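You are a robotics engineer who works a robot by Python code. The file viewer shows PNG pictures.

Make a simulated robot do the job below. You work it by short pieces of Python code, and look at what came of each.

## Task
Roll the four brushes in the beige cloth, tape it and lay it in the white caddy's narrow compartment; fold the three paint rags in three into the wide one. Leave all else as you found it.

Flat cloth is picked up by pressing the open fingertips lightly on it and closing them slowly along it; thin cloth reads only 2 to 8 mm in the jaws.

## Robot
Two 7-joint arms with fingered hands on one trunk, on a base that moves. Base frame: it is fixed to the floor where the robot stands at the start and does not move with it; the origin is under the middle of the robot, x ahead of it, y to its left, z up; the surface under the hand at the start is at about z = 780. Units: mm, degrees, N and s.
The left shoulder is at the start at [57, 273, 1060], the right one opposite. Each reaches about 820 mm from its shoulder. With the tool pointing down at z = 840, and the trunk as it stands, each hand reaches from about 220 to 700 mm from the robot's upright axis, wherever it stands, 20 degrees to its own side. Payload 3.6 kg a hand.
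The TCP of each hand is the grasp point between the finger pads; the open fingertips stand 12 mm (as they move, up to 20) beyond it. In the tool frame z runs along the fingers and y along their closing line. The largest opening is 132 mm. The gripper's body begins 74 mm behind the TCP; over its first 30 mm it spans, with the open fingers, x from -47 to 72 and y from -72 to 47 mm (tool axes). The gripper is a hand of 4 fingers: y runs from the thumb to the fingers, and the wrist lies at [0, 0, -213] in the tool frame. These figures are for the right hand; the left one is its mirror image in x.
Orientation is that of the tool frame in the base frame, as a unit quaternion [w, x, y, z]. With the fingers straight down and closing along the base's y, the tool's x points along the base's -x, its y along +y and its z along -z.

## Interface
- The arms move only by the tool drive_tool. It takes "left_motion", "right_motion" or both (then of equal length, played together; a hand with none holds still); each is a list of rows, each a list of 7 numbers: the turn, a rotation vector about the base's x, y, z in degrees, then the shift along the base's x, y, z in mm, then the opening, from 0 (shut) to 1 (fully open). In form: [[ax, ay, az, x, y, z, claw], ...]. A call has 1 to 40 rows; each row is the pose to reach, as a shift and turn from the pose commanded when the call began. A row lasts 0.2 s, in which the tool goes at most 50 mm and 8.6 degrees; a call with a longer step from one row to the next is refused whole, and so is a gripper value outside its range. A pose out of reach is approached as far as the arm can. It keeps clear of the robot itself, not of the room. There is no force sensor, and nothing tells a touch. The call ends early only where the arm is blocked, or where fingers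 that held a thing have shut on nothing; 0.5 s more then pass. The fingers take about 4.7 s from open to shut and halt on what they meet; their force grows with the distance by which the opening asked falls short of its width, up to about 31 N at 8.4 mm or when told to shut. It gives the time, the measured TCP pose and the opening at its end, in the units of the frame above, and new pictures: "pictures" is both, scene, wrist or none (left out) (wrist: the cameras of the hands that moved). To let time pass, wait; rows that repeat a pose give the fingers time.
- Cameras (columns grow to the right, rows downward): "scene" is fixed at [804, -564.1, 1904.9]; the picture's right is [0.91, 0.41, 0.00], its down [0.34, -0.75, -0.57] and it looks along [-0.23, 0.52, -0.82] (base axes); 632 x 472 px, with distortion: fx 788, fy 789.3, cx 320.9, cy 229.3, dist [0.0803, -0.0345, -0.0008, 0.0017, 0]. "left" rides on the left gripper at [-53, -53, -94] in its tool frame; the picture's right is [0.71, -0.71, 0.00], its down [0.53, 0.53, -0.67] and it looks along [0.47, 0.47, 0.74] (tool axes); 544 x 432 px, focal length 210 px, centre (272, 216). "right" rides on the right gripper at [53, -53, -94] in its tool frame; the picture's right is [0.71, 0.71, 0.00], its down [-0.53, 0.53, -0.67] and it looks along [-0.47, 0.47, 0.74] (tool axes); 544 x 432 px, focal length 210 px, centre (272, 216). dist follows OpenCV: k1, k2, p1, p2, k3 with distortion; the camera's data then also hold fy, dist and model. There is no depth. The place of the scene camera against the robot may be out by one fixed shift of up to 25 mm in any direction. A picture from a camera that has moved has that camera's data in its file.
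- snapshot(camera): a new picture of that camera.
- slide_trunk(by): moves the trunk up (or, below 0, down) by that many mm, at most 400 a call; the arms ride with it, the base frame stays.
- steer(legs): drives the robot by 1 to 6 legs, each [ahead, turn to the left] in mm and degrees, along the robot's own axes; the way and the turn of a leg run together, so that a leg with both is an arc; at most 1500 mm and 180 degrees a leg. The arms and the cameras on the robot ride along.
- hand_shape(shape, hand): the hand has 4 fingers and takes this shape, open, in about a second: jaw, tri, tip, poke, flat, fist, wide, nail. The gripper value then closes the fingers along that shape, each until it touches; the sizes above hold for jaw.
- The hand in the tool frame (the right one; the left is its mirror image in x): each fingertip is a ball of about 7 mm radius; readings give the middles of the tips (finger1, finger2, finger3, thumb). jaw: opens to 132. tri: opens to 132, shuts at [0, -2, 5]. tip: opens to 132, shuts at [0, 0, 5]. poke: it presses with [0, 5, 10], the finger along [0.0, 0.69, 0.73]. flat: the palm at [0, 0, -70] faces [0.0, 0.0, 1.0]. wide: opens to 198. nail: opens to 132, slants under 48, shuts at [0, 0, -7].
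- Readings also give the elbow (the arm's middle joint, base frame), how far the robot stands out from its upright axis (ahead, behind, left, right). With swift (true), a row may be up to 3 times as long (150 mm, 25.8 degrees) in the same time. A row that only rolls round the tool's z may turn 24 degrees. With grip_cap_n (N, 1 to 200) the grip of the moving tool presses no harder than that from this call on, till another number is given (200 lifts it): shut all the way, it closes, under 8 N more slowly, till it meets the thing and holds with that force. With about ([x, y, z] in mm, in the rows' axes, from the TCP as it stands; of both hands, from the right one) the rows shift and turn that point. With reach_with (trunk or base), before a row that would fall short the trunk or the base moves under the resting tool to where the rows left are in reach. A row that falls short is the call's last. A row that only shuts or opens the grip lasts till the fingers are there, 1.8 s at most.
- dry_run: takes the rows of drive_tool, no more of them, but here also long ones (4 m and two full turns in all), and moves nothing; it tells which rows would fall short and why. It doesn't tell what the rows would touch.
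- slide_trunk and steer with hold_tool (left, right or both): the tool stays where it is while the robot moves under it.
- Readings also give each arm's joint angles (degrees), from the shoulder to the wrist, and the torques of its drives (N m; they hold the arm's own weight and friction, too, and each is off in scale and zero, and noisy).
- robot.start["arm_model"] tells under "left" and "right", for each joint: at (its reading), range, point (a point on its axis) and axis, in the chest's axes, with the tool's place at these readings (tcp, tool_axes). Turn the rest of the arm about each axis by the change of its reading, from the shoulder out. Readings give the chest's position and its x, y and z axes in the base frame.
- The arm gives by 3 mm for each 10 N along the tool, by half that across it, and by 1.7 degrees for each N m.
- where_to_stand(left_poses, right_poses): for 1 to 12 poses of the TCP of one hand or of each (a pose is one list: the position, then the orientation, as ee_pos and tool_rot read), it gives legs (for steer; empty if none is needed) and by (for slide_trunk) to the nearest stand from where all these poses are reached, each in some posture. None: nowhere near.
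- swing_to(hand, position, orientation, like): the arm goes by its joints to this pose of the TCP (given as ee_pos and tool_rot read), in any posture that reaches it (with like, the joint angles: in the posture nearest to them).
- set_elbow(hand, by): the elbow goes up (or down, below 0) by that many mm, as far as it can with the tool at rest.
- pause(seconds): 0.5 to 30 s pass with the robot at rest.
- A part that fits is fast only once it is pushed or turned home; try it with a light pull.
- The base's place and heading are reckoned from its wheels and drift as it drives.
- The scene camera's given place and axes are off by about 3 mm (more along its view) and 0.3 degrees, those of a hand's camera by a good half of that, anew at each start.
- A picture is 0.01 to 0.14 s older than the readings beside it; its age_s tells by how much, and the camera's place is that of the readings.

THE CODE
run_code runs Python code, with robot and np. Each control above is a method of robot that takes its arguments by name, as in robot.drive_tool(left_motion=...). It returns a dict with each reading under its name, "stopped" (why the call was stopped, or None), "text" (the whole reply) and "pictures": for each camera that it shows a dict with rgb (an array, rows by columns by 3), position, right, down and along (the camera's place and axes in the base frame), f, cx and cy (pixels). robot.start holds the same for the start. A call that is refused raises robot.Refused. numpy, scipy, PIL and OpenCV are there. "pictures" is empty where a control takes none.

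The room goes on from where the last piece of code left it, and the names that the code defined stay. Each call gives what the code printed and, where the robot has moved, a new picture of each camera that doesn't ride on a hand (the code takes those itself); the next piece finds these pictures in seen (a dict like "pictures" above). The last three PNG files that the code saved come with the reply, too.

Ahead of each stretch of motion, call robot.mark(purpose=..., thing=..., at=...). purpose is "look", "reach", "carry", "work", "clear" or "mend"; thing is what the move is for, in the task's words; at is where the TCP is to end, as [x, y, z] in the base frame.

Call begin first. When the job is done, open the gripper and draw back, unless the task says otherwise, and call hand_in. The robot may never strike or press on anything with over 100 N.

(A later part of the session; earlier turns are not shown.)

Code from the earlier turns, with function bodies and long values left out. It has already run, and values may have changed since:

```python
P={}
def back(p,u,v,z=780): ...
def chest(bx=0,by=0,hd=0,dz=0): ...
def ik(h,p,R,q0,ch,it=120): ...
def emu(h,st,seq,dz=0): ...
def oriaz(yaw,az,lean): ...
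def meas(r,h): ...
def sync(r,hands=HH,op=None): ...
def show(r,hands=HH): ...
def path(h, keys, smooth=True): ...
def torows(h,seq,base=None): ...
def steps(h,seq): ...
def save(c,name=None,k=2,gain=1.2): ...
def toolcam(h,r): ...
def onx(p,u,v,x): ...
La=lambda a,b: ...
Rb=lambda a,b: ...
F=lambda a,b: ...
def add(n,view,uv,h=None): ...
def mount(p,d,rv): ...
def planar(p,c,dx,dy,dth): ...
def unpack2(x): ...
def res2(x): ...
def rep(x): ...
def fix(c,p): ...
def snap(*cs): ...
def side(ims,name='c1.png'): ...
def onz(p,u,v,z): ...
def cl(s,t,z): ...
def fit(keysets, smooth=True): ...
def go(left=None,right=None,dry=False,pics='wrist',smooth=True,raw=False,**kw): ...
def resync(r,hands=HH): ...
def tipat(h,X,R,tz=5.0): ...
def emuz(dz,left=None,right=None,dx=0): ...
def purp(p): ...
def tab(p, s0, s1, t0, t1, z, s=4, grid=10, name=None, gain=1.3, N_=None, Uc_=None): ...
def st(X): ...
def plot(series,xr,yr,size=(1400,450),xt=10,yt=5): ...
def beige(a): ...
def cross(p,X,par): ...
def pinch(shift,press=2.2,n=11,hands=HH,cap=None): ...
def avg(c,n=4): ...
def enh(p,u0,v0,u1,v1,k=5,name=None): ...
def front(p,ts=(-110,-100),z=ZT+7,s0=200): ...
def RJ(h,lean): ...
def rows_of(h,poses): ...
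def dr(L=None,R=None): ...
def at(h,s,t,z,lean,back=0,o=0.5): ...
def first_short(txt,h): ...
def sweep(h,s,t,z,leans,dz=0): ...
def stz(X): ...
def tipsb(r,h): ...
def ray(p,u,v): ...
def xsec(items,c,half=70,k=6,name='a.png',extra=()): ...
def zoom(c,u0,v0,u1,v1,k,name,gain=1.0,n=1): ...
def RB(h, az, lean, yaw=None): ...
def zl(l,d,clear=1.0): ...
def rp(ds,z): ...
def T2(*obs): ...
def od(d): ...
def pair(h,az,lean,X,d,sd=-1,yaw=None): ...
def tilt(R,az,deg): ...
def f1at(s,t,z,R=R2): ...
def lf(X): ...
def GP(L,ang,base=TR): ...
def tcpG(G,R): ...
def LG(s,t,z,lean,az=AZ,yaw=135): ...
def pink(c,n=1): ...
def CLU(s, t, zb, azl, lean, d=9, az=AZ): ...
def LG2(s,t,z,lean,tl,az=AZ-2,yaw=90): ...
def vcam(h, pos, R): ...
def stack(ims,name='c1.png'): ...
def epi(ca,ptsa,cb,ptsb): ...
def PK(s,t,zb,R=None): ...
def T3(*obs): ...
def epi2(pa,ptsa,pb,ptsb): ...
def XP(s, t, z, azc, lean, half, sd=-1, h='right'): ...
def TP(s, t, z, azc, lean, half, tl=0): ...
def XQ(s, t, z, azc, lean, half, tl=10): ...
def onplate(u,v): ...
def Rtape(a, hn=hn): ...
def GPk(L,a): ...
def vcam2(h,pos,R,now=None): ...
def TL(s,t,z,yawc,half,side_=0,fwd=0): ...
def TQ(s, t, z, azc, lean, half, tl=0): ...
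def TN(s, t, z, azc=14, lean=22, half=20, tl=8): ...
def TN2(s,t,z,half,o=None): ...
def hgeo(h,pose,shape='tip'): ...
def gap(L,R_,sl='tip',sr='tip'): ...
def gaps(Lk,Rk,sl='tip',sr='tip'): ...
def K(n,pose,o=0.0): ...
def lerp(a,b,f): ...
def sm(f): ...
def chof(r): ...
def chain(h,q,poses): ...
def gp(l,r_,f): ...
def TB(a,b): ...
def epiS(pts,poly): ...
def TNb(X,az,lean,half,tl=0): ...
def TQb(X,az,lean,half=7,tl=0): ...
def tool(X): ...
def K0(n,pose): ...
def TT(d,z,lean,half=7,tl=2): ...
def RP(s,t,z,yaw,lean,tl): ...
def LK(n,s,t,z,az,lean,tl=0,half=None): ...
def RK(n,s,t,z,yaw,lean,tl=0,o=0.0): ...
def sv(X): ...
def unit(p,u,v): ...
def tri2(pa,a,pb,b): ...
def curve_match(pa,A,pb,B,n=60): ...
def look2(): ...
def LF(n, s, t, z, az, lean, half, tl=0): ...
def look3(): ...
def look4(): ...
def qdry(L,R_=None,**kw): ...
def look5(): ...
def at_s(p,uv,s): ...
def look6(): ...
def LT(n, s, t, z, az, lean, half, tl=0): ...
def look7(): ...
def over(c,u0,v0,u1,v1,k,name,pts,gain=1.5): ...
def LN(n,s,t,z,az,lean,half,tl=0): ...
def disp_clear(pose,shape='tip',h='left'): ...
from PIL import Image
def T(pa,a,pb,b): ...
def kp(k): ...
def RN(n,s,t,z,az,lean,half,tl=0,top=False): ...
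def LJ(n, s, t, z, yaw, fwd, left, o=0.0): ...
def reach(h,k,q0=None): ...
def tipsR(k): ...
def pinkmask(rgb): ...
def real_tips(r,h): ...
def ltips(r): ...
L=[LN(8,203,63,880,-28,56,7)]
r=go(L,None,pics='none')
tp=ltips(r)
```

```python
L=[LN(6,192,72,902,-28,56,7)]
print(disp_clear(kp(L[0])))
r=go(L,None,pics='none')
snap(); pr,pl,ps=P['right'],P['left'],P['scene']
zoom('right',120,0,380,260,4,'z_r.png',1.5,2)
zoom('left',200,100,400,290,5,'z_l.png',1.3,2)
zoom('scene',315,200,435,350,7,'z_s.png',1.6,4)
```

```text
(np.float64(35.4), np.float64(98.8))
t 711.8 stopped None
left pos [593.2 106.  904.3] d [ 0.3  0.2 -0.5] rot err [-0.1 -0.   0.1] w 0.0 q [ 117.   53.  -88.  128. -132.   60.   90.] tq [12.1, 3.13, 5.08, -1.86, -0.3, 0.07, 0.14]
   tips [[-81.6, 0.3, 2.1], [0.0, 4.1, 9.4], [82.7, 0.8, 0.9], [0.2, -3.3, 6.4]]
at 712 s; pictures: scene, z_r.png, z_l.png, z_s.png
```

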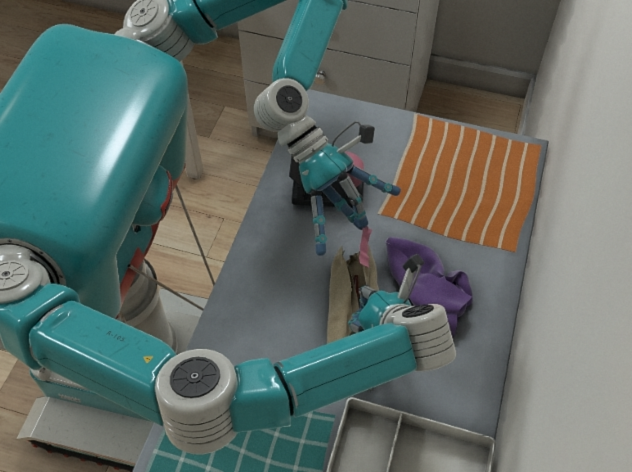

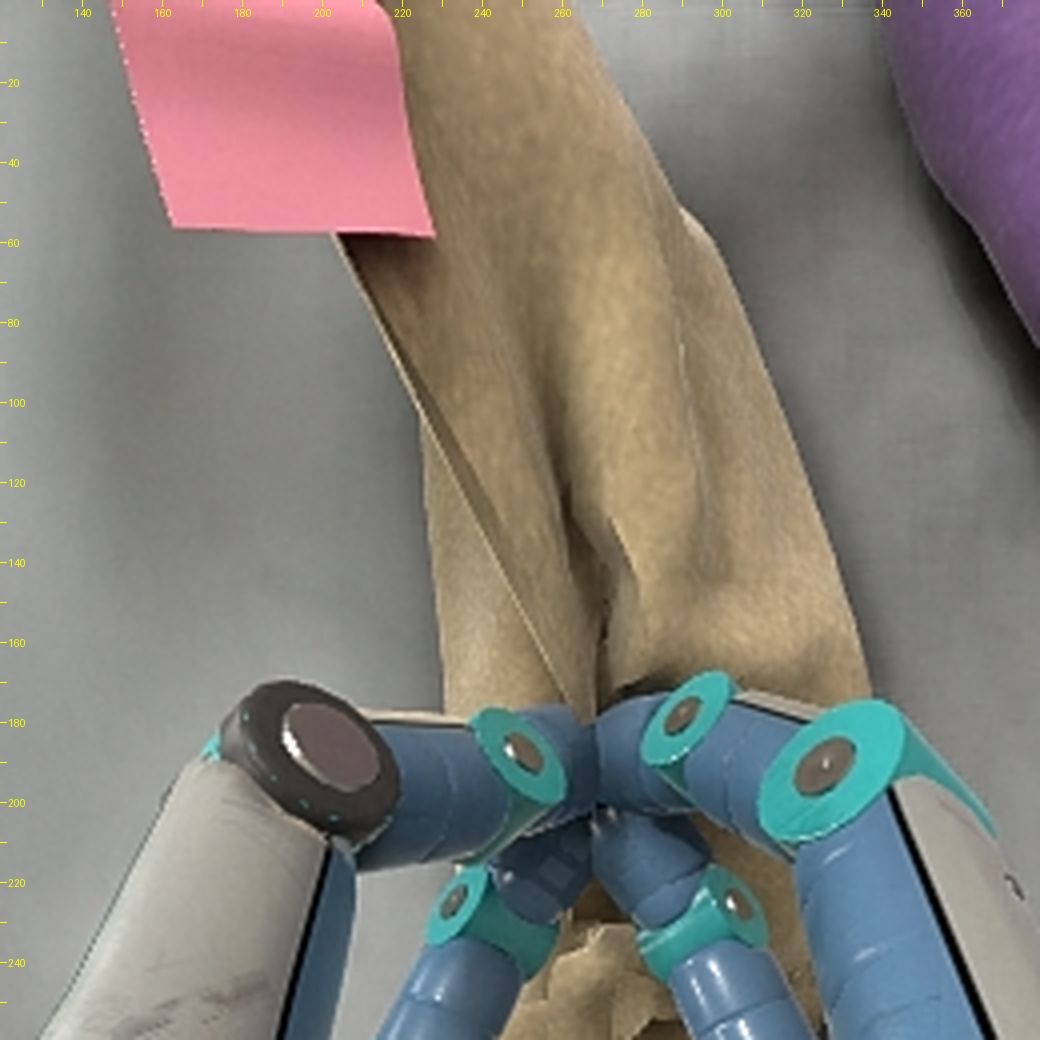

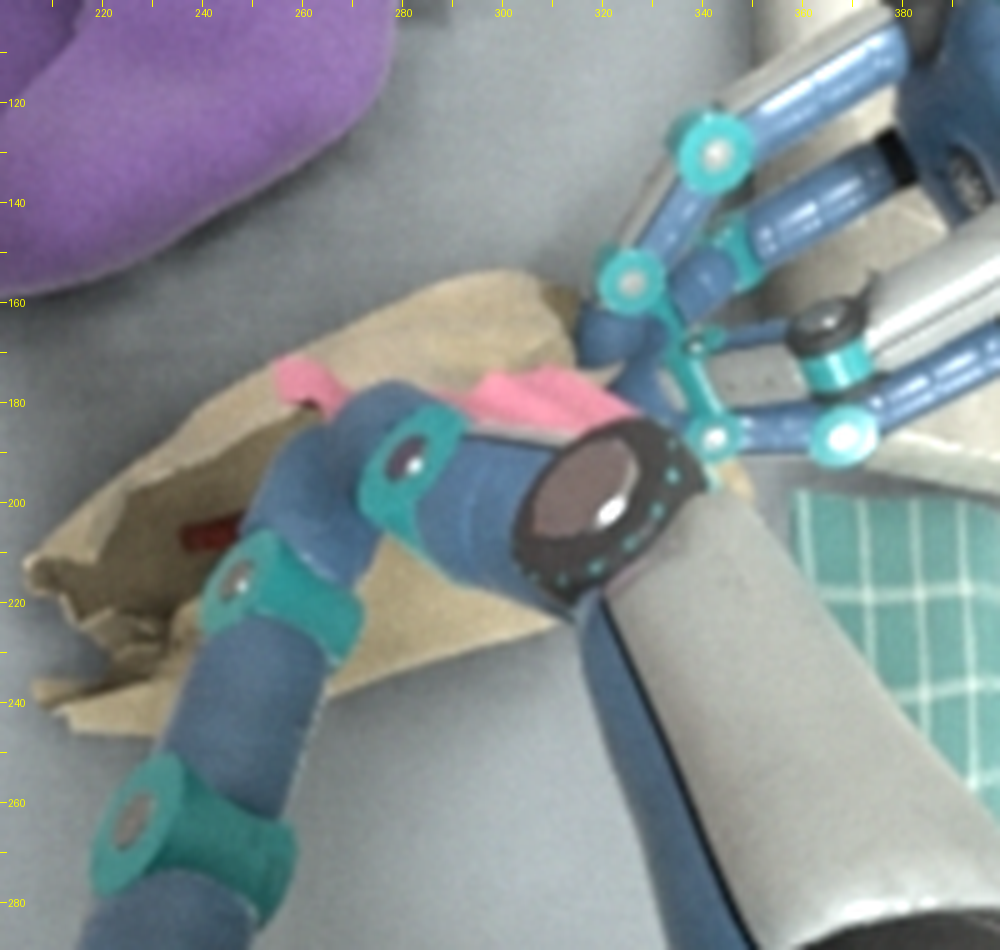

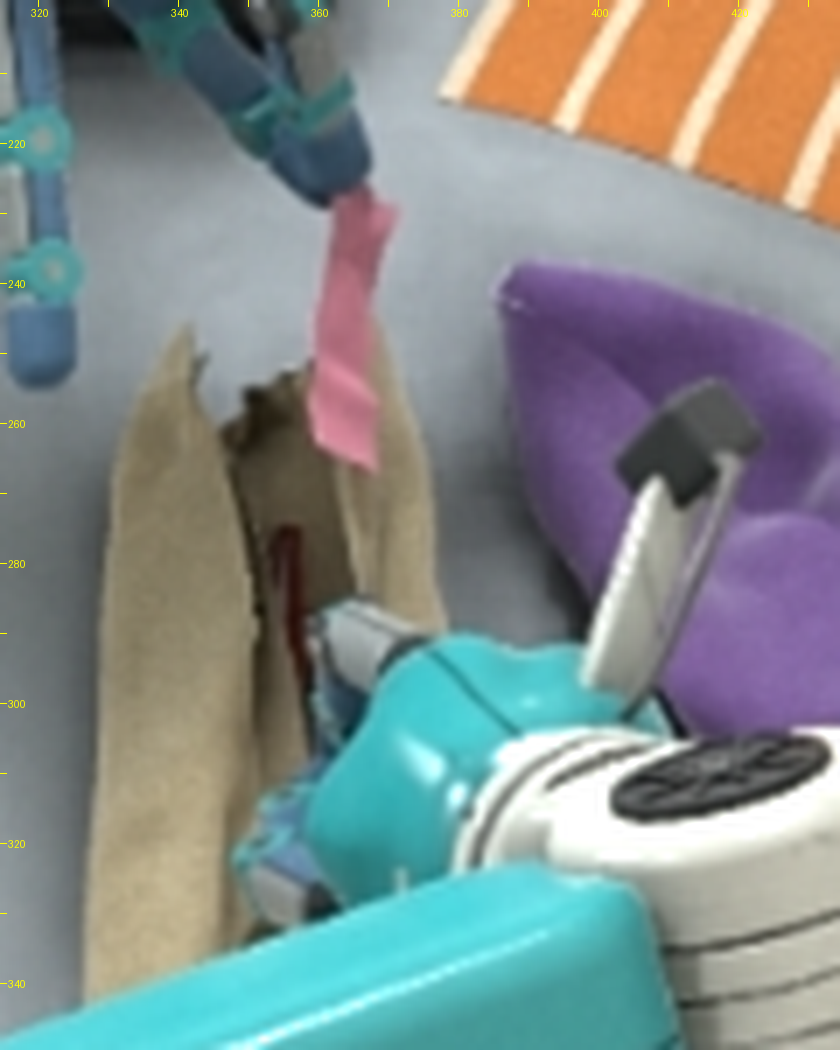

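```python
L=[LN(7,186,90,907,-28,56,7)]
print(disp_clear(kp(L[0])))
r=go(L,None,pics='none')
snap(); pr,pl,ps=P['right'],P['left'],P['scene']
zoom('right',100,0,380,260,4,'z_r.png',1.5,2)
zoom('left',200,100,400,290,5,'z_l.png',1.3,2)
zoom('scene',315,190,435,340,7,'z_s.png',1.6,4)
```

```text
(np.float64(21.7), np.float64(103.8))
t 713.6 stopped None
left pos [585.4 123.1 908.8] d [ 0.4  0.1 -1. ] rot err [-0.1 -0.   0.1] w 0.0 q [ 116.   57.  -87.  131. -131.   60.   88.] tq [11.33, 2.74, 4.72, -1.82, -0.32, -0.02, 0.11]
   tips [[-82.2, 0.5, 2.5], [0.0, 4.1, 9.4], [82.7, 0.8, 0.9], [0.2, -3.3, 6.4]]
at 714 s; pictures: scene, z_r.png, z_l.png, z_s.png
```

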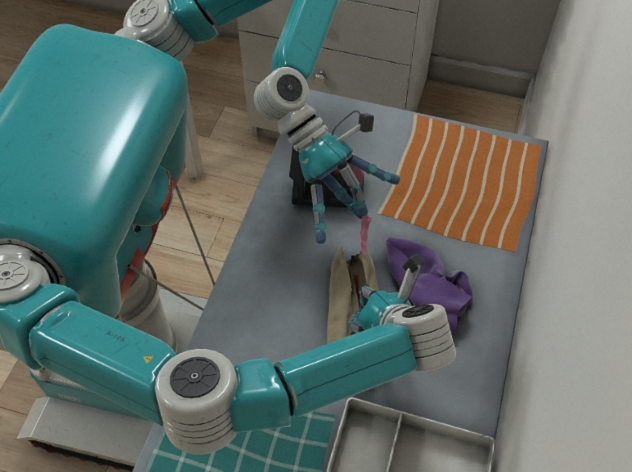

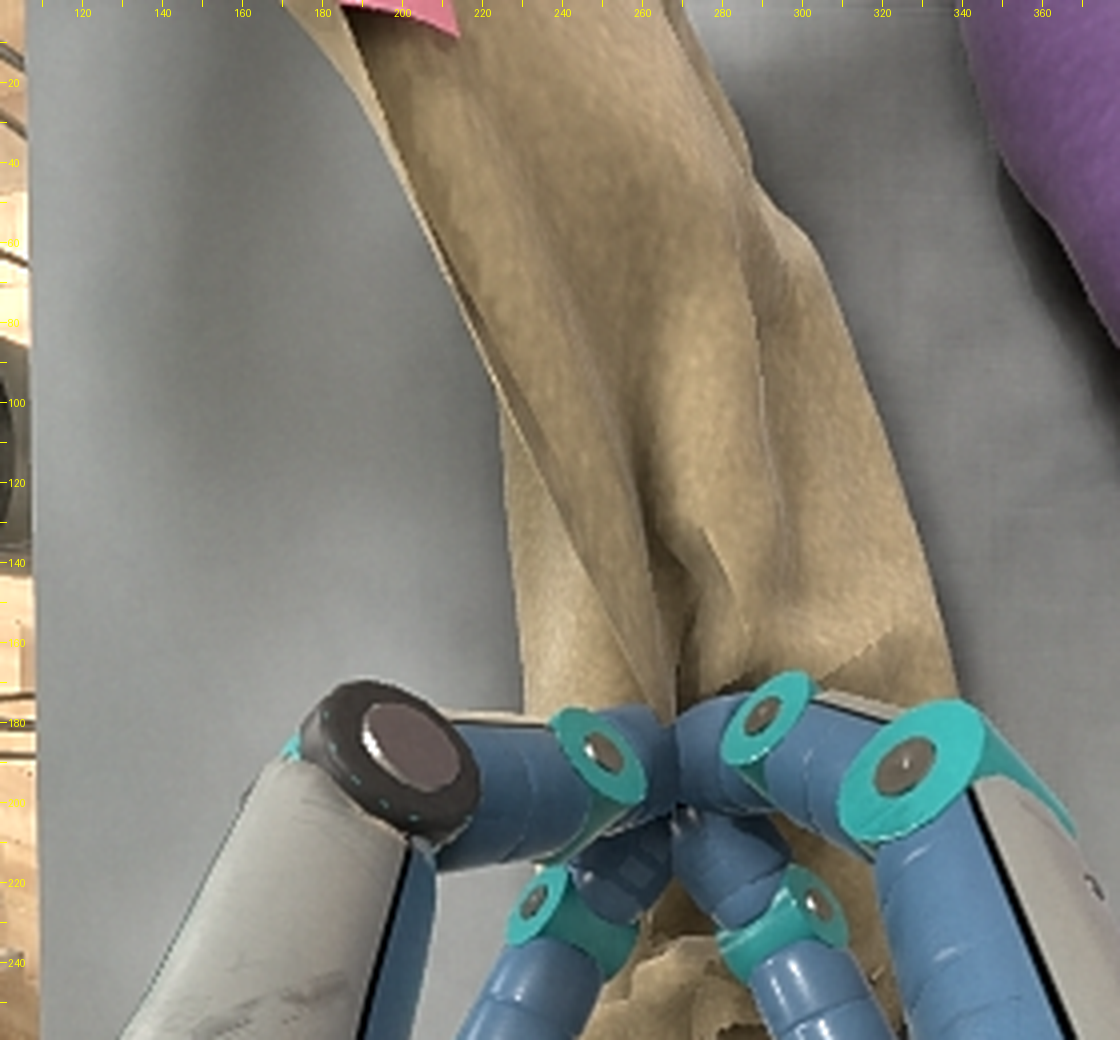

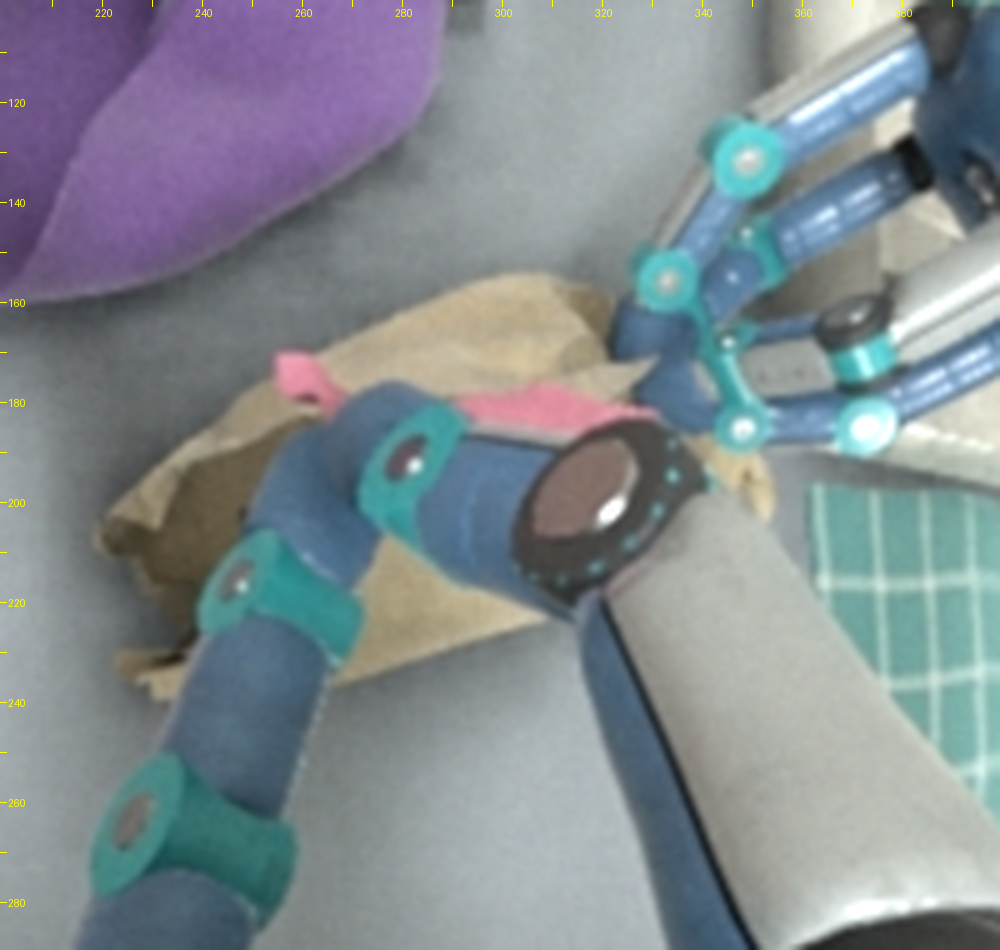

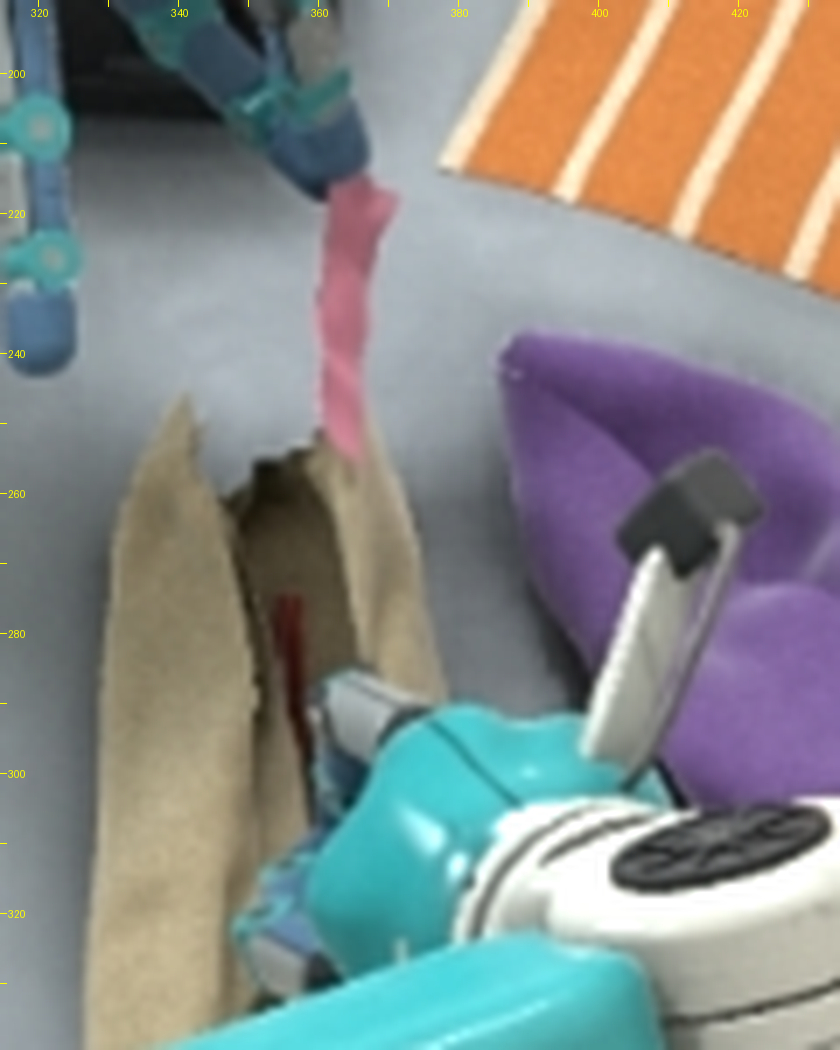

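```python
L=[LN(8,182,114,926,-28,56,7)]
print(disp_clear(kp(L[0])))
r=go(L,None,pics='none')
snap(); pr,pl,ps=P['right'],P['left'],P['scene']
zoom('right',100,0,380,300,3,'z_r.png',1.5,2)
zoom('left',200,100,400,290,5,'z_l.png',1.3,2)
zoom('scene',315,170,435,340,6,'z_s.png',1.6,4)
```

```text
(np.float64(26.5), np.float64(122.8))
t 715.5 stopped None
left pos [578.8 146.4 928. ] d [ 0.5 -0.  -0.8] rot err [-0.1 -0.1 -0. ] w 0.0 q [ 119.   63.  -87.  133. -127.   57.   85.] tq [11.3, 1.31, 4.65, -2.1, -0.4, -0.01, 0.15]
   tips [[-83.0, -0.3, 0.9], [0.0, 4.1, 9.4], [82.7, 0.8, 0.9], [0.2, -3.3, 6.4]]
at 715 s; pictures: scene, z_r.png, z_l.png, z_s.png
```

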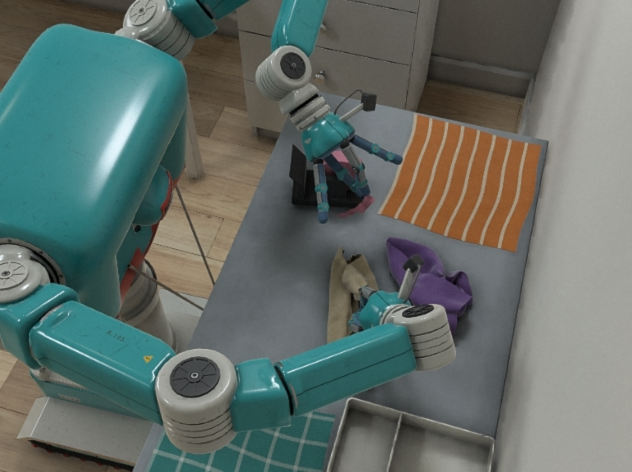

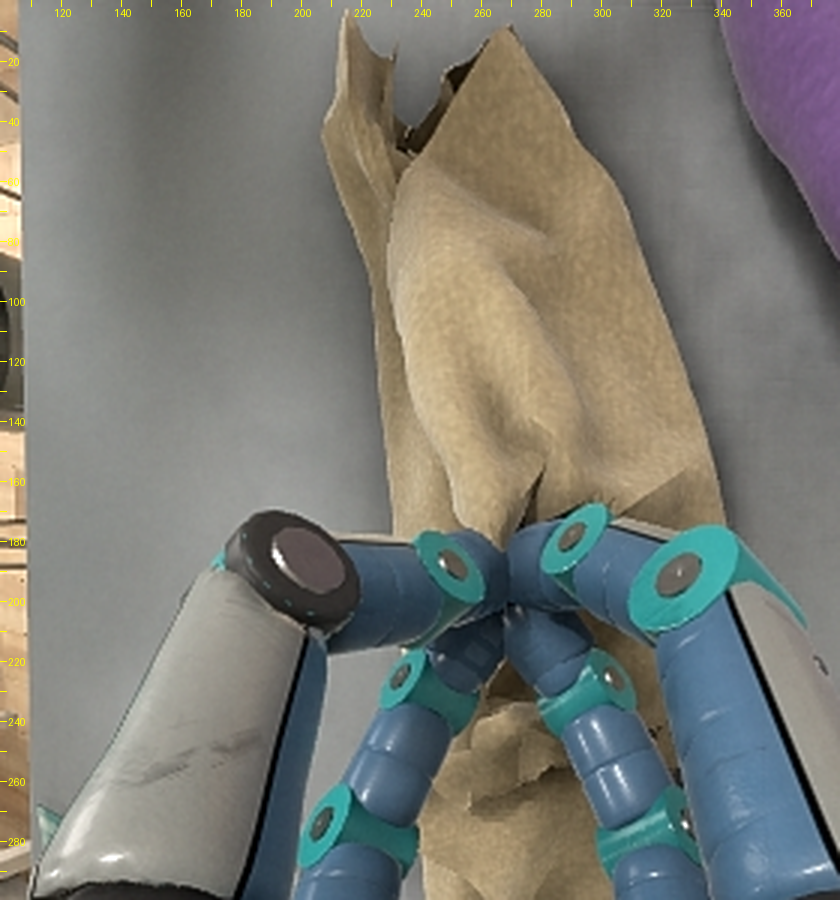

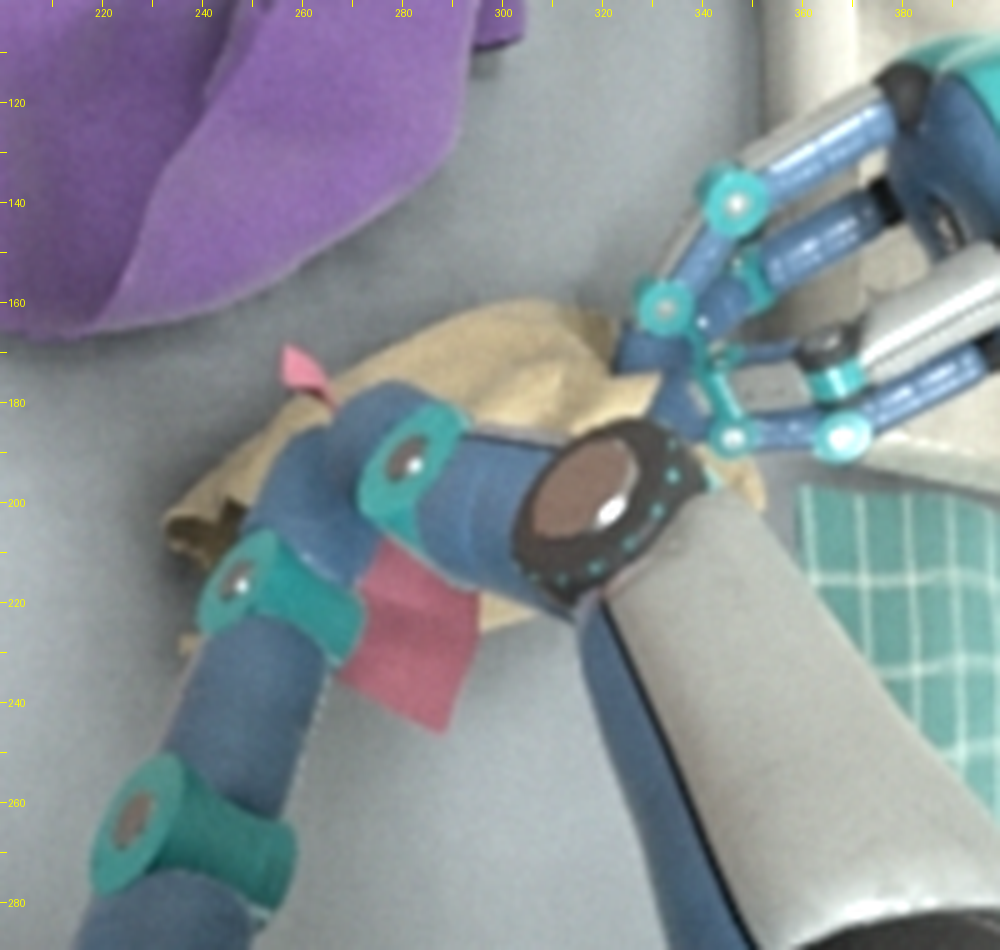

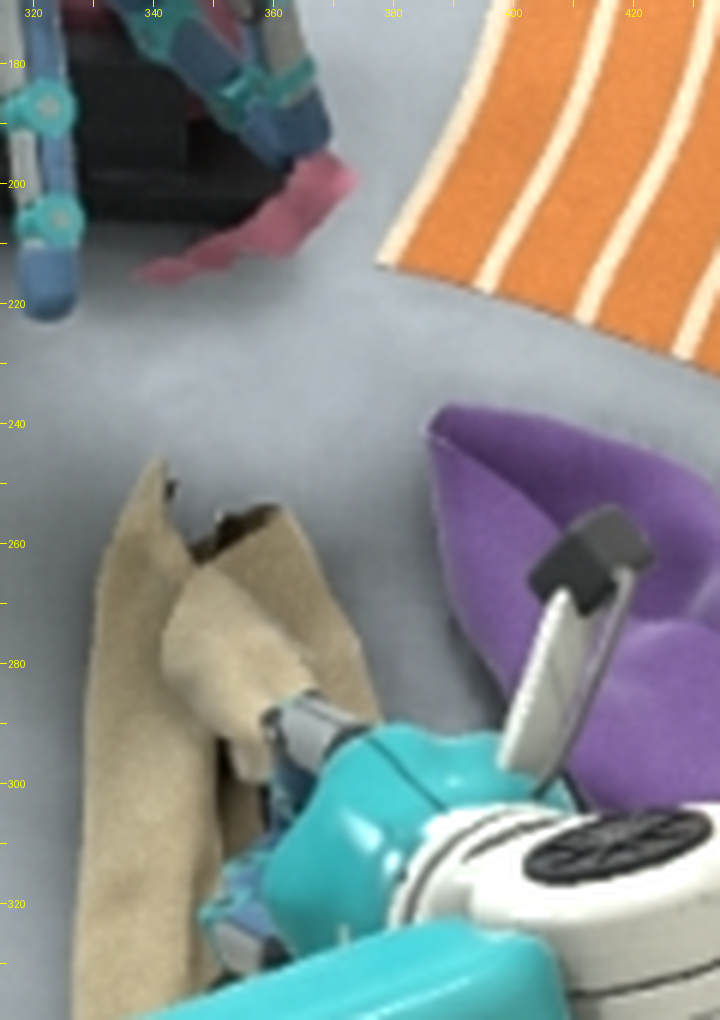

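```python
robot.pause(seconds=2.0)
snap(); pr,pl,ps=P['right'],P['left'],P['scene']
zoom('right',150,0,380,330,3,'z_r.png',1.5,2)
zoom('left',200,130,400,290,5,'z_l.png',1.3,2)
zoom('scene',310,170,420,350,6,'z_s.png',1.6,4)
```

```text
at 717 s; pictures: scene, z_r.png, z_l.png, z_s.png
```

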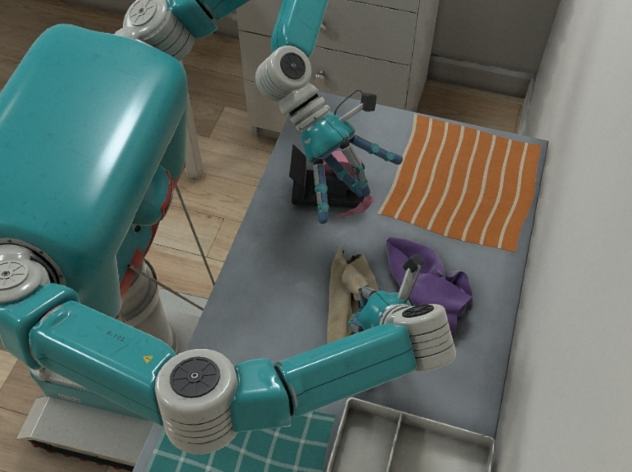

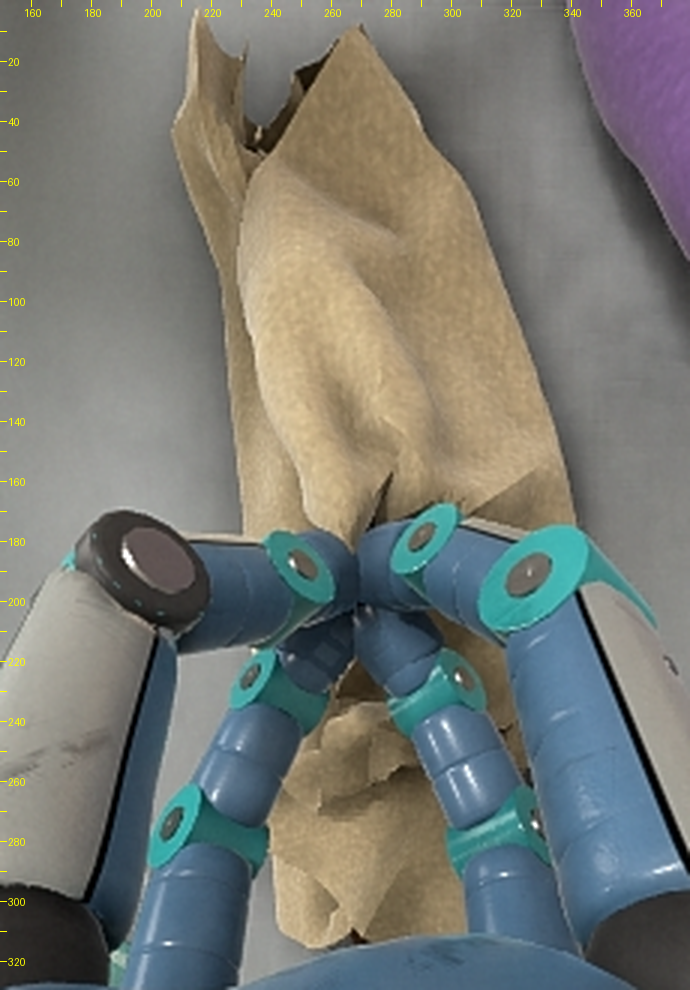

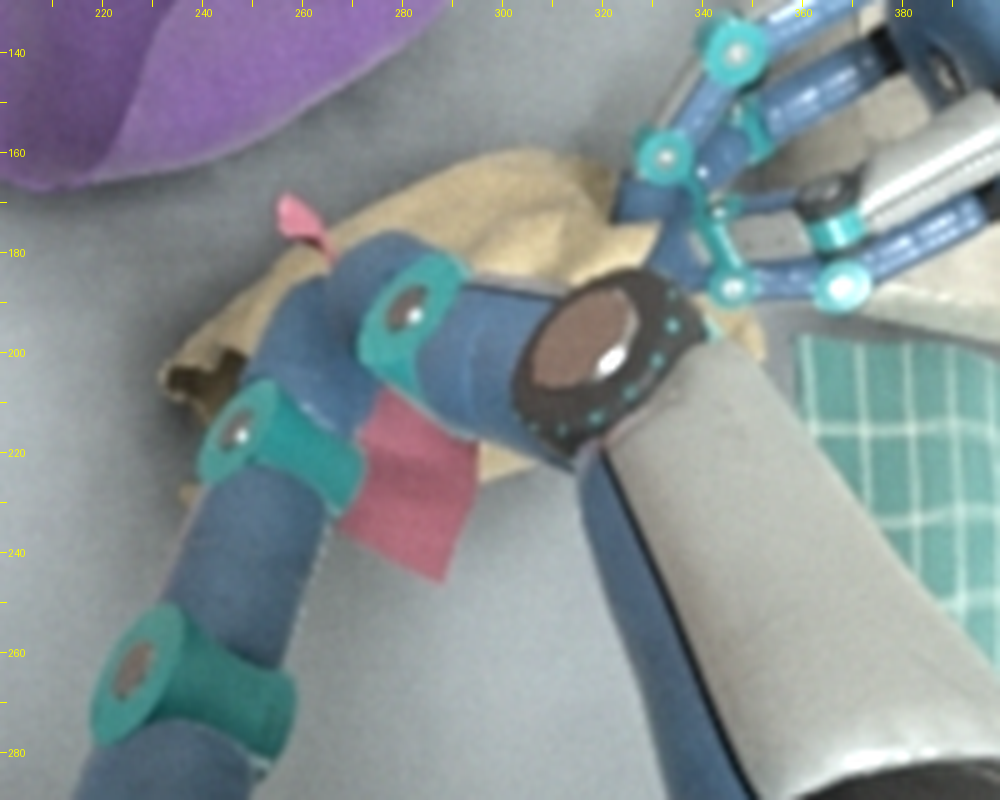

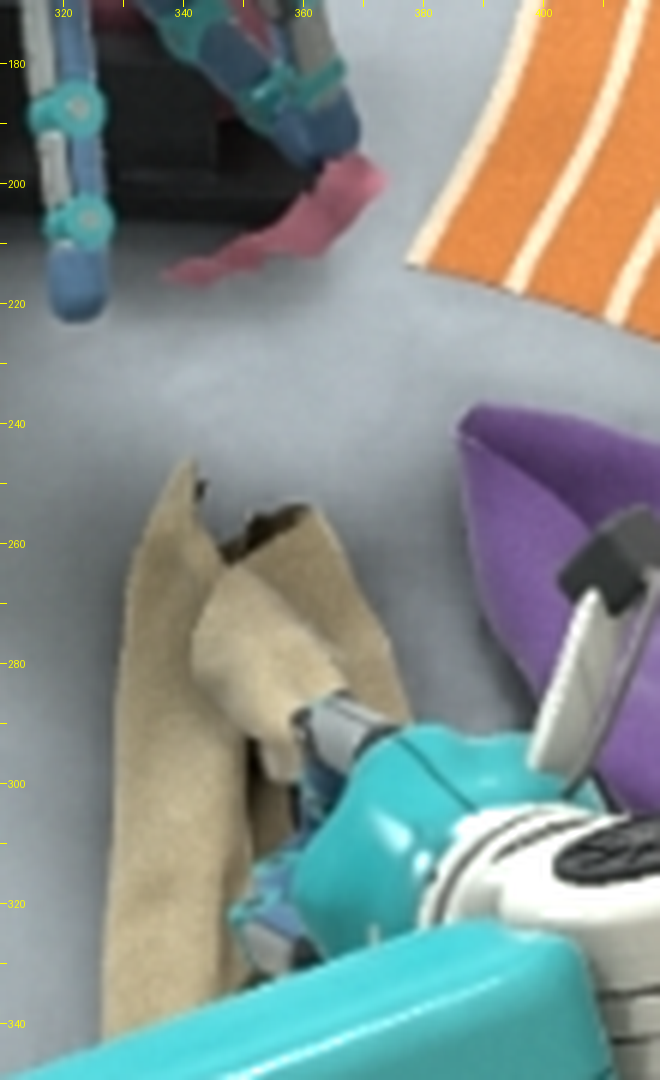

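```python
p0=robot.start['pictures']['scene']
im=Image.fromarray(p0['rgb']).crop((190,150,480,472)); im=im.resize((im.width*3,im.height*3),Image.LANCZOS); im.save('s0.png')
import os,glob
fs=sorted(glob.glob('/workdir/runs/start0/*.png'),key=os.path.getmtime); print(len(fs)); print([os.path.basename(f) for f in fs][:150])
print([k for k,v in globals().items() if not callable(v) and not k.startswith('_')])
```

```text
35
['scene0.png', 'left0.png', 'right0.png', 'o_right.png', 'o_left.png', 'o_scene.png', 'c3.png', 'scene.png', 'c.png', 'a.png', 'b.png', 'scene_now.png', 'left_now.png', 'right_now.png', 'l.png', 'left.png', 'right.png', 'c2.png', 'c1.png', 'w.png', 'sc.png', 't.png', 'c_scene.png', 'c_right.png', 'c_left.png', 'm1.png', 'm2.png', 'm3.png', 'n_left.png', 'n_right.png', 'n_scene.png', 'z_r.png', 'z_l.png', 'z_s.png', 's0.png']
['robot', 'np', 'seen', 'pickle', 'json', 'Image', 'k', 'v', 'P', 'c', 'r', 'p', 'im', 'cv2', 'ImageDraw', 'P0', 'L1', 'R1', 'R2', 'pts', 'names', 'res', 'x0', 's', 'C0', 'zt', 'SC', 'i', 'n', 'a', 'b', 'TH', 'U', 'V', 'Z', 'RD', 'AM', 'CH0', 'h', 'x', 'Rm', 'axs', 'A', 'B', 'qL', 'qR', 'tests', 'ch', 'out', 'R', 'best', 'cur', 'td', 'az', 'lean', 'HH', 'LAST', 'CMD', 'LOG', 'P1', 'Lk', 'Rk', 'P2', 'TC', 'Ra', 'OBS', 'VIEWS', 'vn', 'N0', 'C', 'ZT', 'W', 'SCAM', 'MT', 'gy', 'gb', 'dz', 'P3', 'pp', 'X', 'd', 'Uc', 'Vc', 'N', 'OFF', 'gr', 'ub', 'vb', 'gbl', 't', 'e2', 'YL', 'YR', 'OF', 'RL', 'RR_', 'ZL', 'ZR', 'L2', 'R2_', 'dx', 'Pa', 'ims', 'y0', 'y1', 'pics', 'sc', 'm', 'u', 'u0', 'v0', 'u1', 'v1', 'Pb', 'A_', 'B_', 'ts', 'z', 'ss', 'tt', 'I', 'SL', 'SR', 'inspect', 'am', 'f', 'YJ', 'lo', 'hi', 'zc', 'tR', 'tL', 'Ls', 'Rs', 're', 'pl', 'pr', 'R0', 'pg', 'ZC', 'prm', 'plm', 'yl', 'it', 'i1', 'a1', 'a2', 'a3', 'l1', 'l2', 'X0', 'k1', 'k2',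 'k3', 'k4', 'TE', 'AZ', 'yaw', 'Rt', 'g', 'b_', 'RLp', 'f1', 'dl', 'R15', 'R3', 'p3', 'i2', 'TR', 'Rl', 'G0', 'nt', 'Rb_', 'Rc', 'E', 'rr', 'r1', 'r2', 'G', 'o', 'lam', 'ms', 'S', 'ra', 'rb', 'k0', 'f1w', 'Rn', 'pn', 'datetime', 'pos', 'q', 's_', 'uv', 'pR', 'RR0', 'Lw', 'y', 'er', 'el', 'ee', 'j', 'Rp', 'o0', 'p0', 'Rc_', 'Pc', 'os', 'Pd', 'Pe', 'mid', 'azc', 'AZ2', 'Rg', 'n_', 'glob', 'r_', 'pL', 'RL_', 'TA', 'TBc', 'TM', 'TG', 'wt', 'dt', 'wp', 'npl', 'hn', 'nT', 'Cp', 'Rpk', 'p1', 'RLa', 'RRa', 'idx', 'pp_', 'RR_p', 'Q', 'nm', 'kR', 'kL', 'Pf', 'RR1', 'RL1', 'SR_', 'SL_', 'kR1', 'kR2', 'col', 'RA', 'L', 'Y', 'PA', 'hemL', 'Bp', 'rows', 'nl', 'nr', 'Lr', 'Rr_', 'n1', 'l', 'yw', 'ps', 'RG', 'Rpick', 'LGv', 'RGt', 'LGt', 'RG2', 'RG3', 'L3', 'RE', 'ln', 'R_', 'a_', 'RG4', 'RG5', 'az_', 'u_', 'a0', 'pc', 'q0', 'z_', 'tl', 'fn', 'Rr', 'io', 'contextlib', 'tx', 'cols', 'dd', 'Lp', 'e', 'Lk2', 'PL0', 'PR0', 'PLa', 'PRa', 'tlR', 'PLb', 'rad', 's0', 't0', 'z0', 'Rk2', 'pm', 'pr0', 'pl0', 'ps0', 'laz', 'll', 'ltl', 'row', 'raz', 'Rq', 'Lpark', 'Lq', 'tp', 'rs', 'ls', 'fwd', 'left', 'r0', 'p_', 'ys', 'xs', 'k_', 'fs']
at 717 s; pictures: s0.png
```

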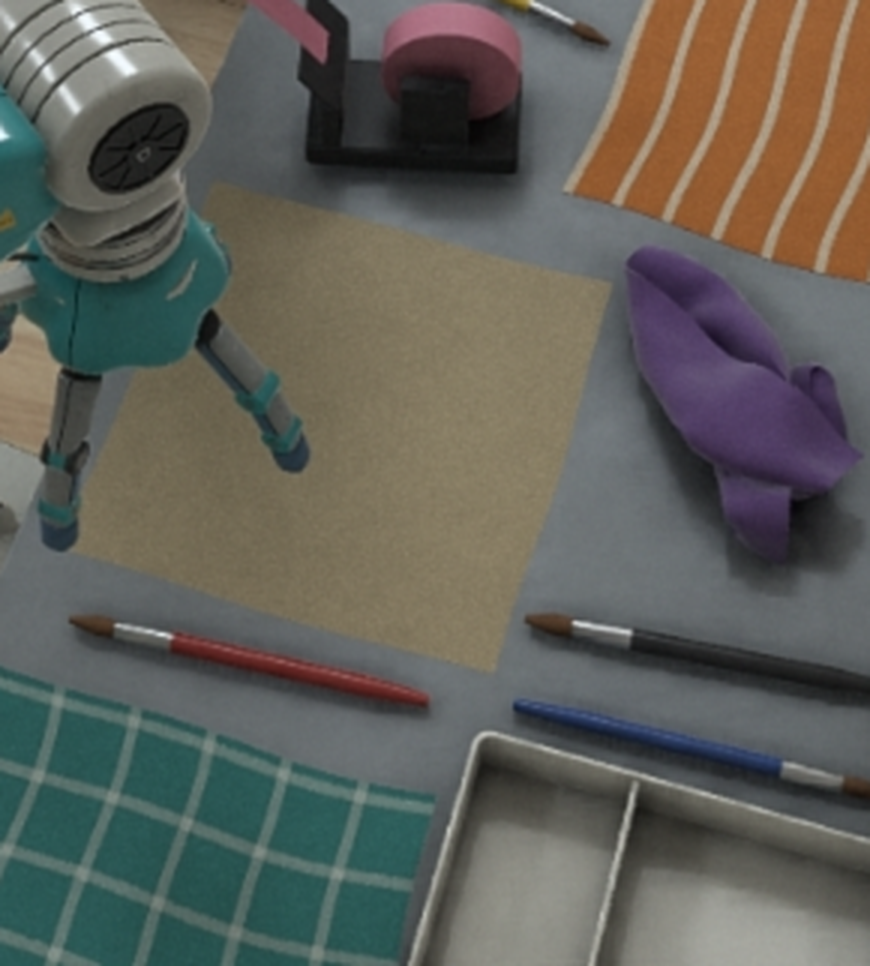

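```python
def b0(u,v,z=784): return back(p0,190+u/3,150+v/3,z)
cs=[b0(213,184),b0(612,284),b0(495,671),b0(70,552)]
print([np.round(np.linalg.norm(cs[i]-cs[(i+1)%4])) for i in range(4)])
print('red',np.linalg.norm(b0(69,621,789)-b0(429,701,789)),'dia',np.linalg.norm(b0(300,665,789)-b0(295,683,789)))
ps=P['scene']
print('near flank',[np.round(sv(back(ps,u,v,792))).tolist() for u,v in [(331,262),(328.5,290),(327,320),(326,345)]])
print('inner edge',[np.round(sv(back(ps,u,v,803))).tolist() for u,v in [(346,262),(350,295),(350,308)]])
print('far',[np.round(sv(back(ps,u,v,792))).tolist() for u,v in [(362,254),(372,276),(378,290)]])
pr=P['right']
print('R far',[np.round(sv(back(pr,u,v,795))).tolist() for u,v in [(270,8),(304,60),(335,140),(342,175)]])
print('R near',[np.round(sv(back(pr,u,v,792))).tolist() for u,v in [(207,42),(222,95),(230,170),(240,290)]])
```

```text
[np.float64(241.0), np.float64(248.0), np.float64(232.0), np.float64(248.0)]
red 190.26929902175843 dia 10.080597443517432
near flank [[150.0, 54.0, 792.0], [162.0, 1.0, 792.0], [175.0, -53.0, 792.0], [187.0, -95.0, 792.0]]
inner edge [[176.0, 54.0, 803.0], [199.0, -4.0, 803.0], [206.0, -27.0, 803.0]]
far [[195.0, 84.0, 792.0], [222.0, 48.0, 792.0], [239.0, 25.0, 792.0]]
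R far [[188.0, 83.0, 795.0], [220.0, 49.0, 795.0], [253.0, -0.0, 795.0], [262.0, -22.0, 795.0]]
R near [[130.0, 67.0, 792.0], [151.0, 27.0, 792.0], [168.0, -34.0, 792.0], [195.0, -142.0, 792.0]]
at 717 s; pictures: none, as the robot has not moved
```

```python
L=[LN(5,195,165,958,-28,56,7),LN(14,200,185,968,-28,56,7)]
R=[RK(5,228,-40,858,-2,20,24),RK(4,208,-38,878,4,5,16),RK(4,172,-44,866,10,-12,12),RK(6,128,-54,824,13,-24,10)]
print([int(gap(kp(L[0 if i==0 else 1]),kp(b),'tip','jaw')[0]) for i,b in enumerate(R)],[np.round(disp_clear(kp(a))) for a in L])
d=qdry(L,R); print(d[:400])
print(tipsR(R[-1]), np.round(sv(R[-1][1]+R[-1][2].apply([53,-53,-94]))))
```

```text
[126, 97, 86, 128] [array([ 58., 155.]), array([ 68., 165.])]
every row is in reach
left fingertips at the last pose, as now bent (base frame): [[620.0, 296.0, 969.0], [594.0, 217.0, 962.0], [559.0, 142.0, 969.0], [595.0, 216.0, 970.0]]
right fingertips at the last pose, as now bent (base frame): [[552.0, -21.0, 824.0], [553.0, -30.0, 823.0], [547.0, -31.0, 820.0], [543.0, -23.0, 821.0]]
[[133, -47, 822], [135, -57, 821], [126, -58, 817], [124, -49, 818]] [ 78.  -5. 922.]
at 717 s; pictures: scene
```

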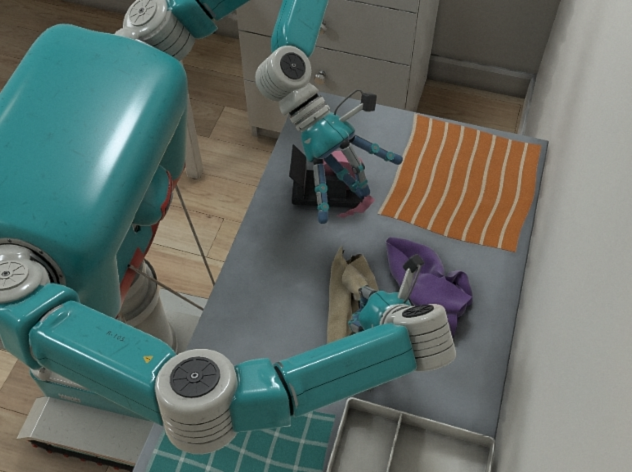

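```python
L=[LN(5,195,165,958,-28,56,7),LN(5,200,185,968,-28,56,7)]
R=[RK(5,226,-41,858,-2,20,24),RK(5,204,-40,876,4,5,16)]
robot.mark(purpose='work',thing='beige cloth',at=[float(x) for x in R[-1][1]])
r=go(L,R,pics='none')
snap(); pr,pl,ps=P['right'],P['left'],P['scene']
zoom('right',150,0,400,330,3,'z_r.png',1.5,2)
zoom('left',220,110,400,270,5,'z_l.png',1.3,2)
zoom('scene',300,220,420,410,5,'z_s.png',1.6,4)
```

```text
t 719.8 stopped None
left pos [588.4 218.9 969.9] d [ 0.1 -0.1 -0.9] rot err [ 0.2 -0.   0. ] w 0.0 q [ 122.   78.  -88.  130. -112.   48.   65.] tq [9.19, 0.02, 4.64, -2.41, -0.32, -0.24, 0.17]
   tips [[-83.0, -0.3, 0.9], [0.0, 4.1, 9.4], [82.7, 0.8, 0.9], [0.2, -3.3, 6.4]]
right pos [621.8  -5.9 876.7] d [ 0.6 -0.2  0.7] rot err [ 0.2  0.2 -0.1] w 8.2 q [117.  52. -91.  88. 127. -75.  99.] tq [16.63, 3.85, 3.51, -1.87, 0.16, 0.08, 0.0]
   tips [[7.2, 0.3, 4.0], [-0.1, 5.3, 2.6], [-6.4, 0.0, 3.5], [-0.4, -6.5, 3.9]]
at 720 s; pictures: scene, z_r.png, z_l.png, z_s.png
```

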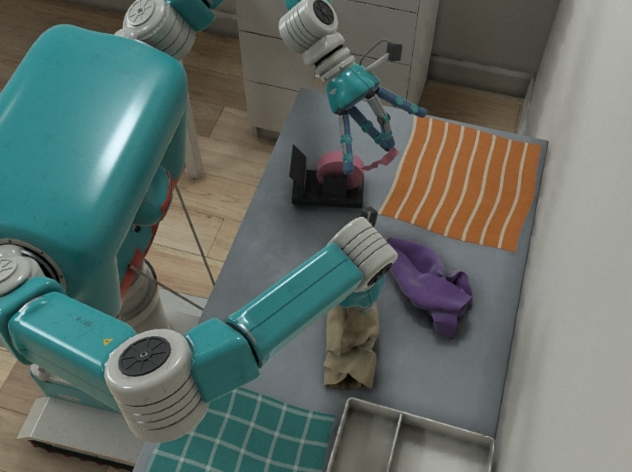

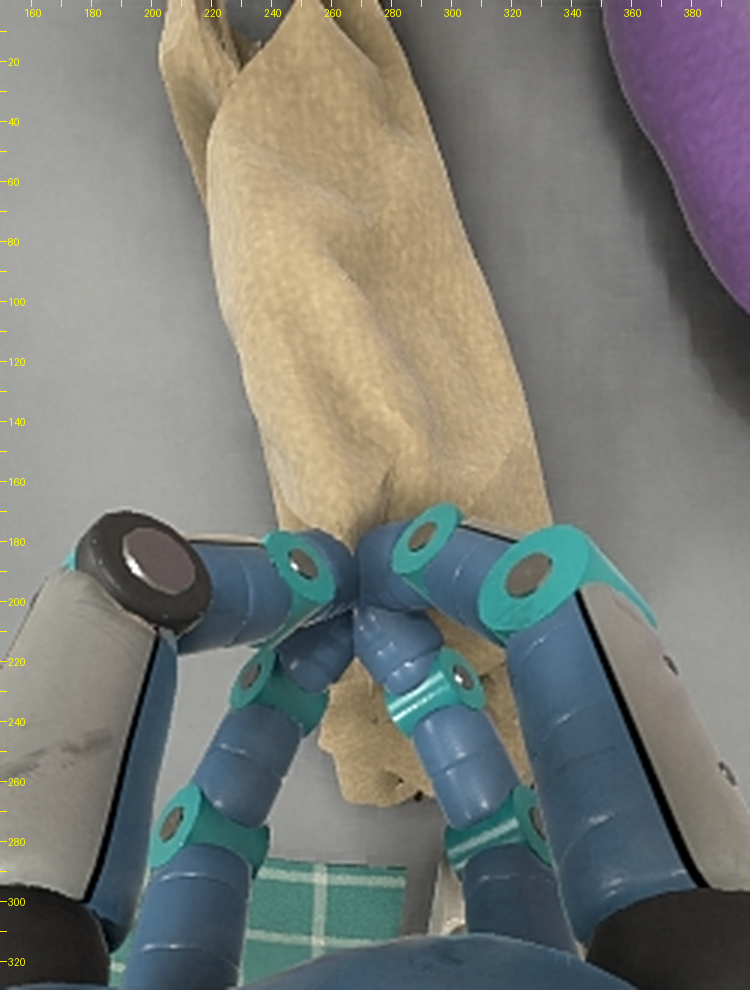

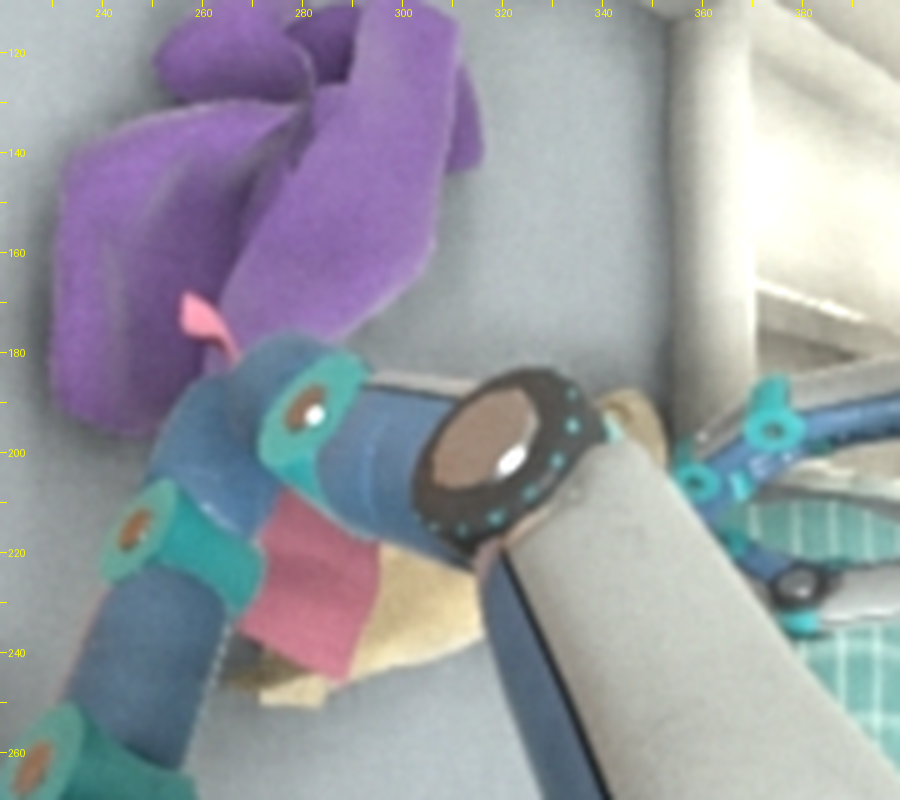

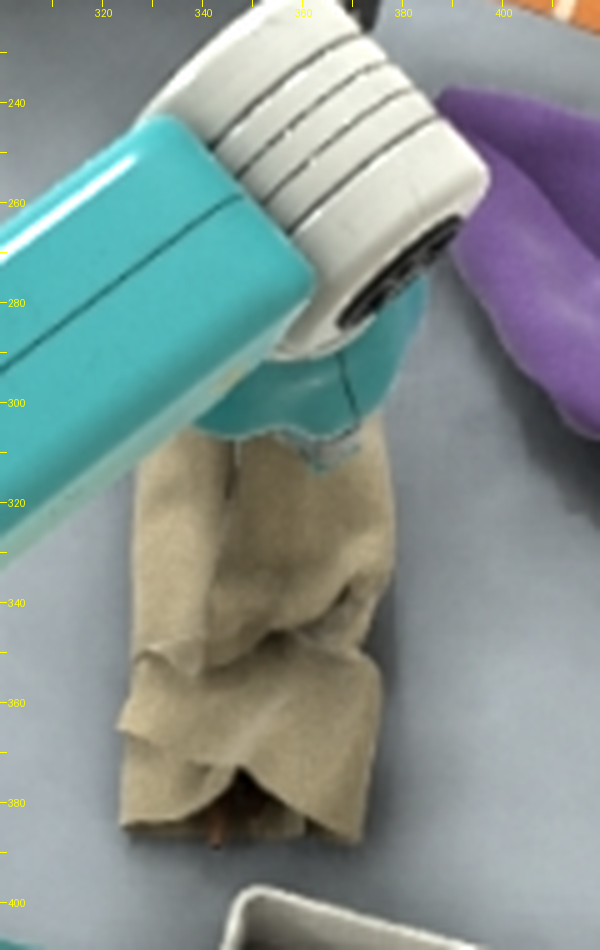

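```python
R=[RK(5,170,-45,868,10,-12,12),RK(8,130,-54,832,13,-24,10)]
robot.mark(purpose='work',thing='beige cloth',at=[float(x) for x in R[-1][1]])
r=go(None,R,pics='none')
snap(); pr,pl,ps=P['right'],P['left'],P['scene']
zoom('right',170,0,450,330,3,'z_r.png',1.5,2)
zoom('left',230,160,400,300,5,'z_l.png',1.3,2)
zoom('scene',270,220,420,410,5,'z_s.png',1.6,4)
```

```text
t 723.2 stopped None
right pos [549.2 -27.9 832.6] d [-0.  -0.   0.6] rot err [0.1 0.2 0.1] w 8.2 q [ 125.   62. -100.  132.   84.  -55.  137.] tq [12.17, 3.25, 2.98, -1.71, -0.06, 0.08, 0.01]
   tips [[7.2, 0.3, 4.0], [-0.1, 5.3, 2.6], [-6.4, 0.0, 3.5], [-0.4, -6.5, 3.9]]
at 723 s; pictures: scene, z_r.png, z_l.png, z_s.png
```

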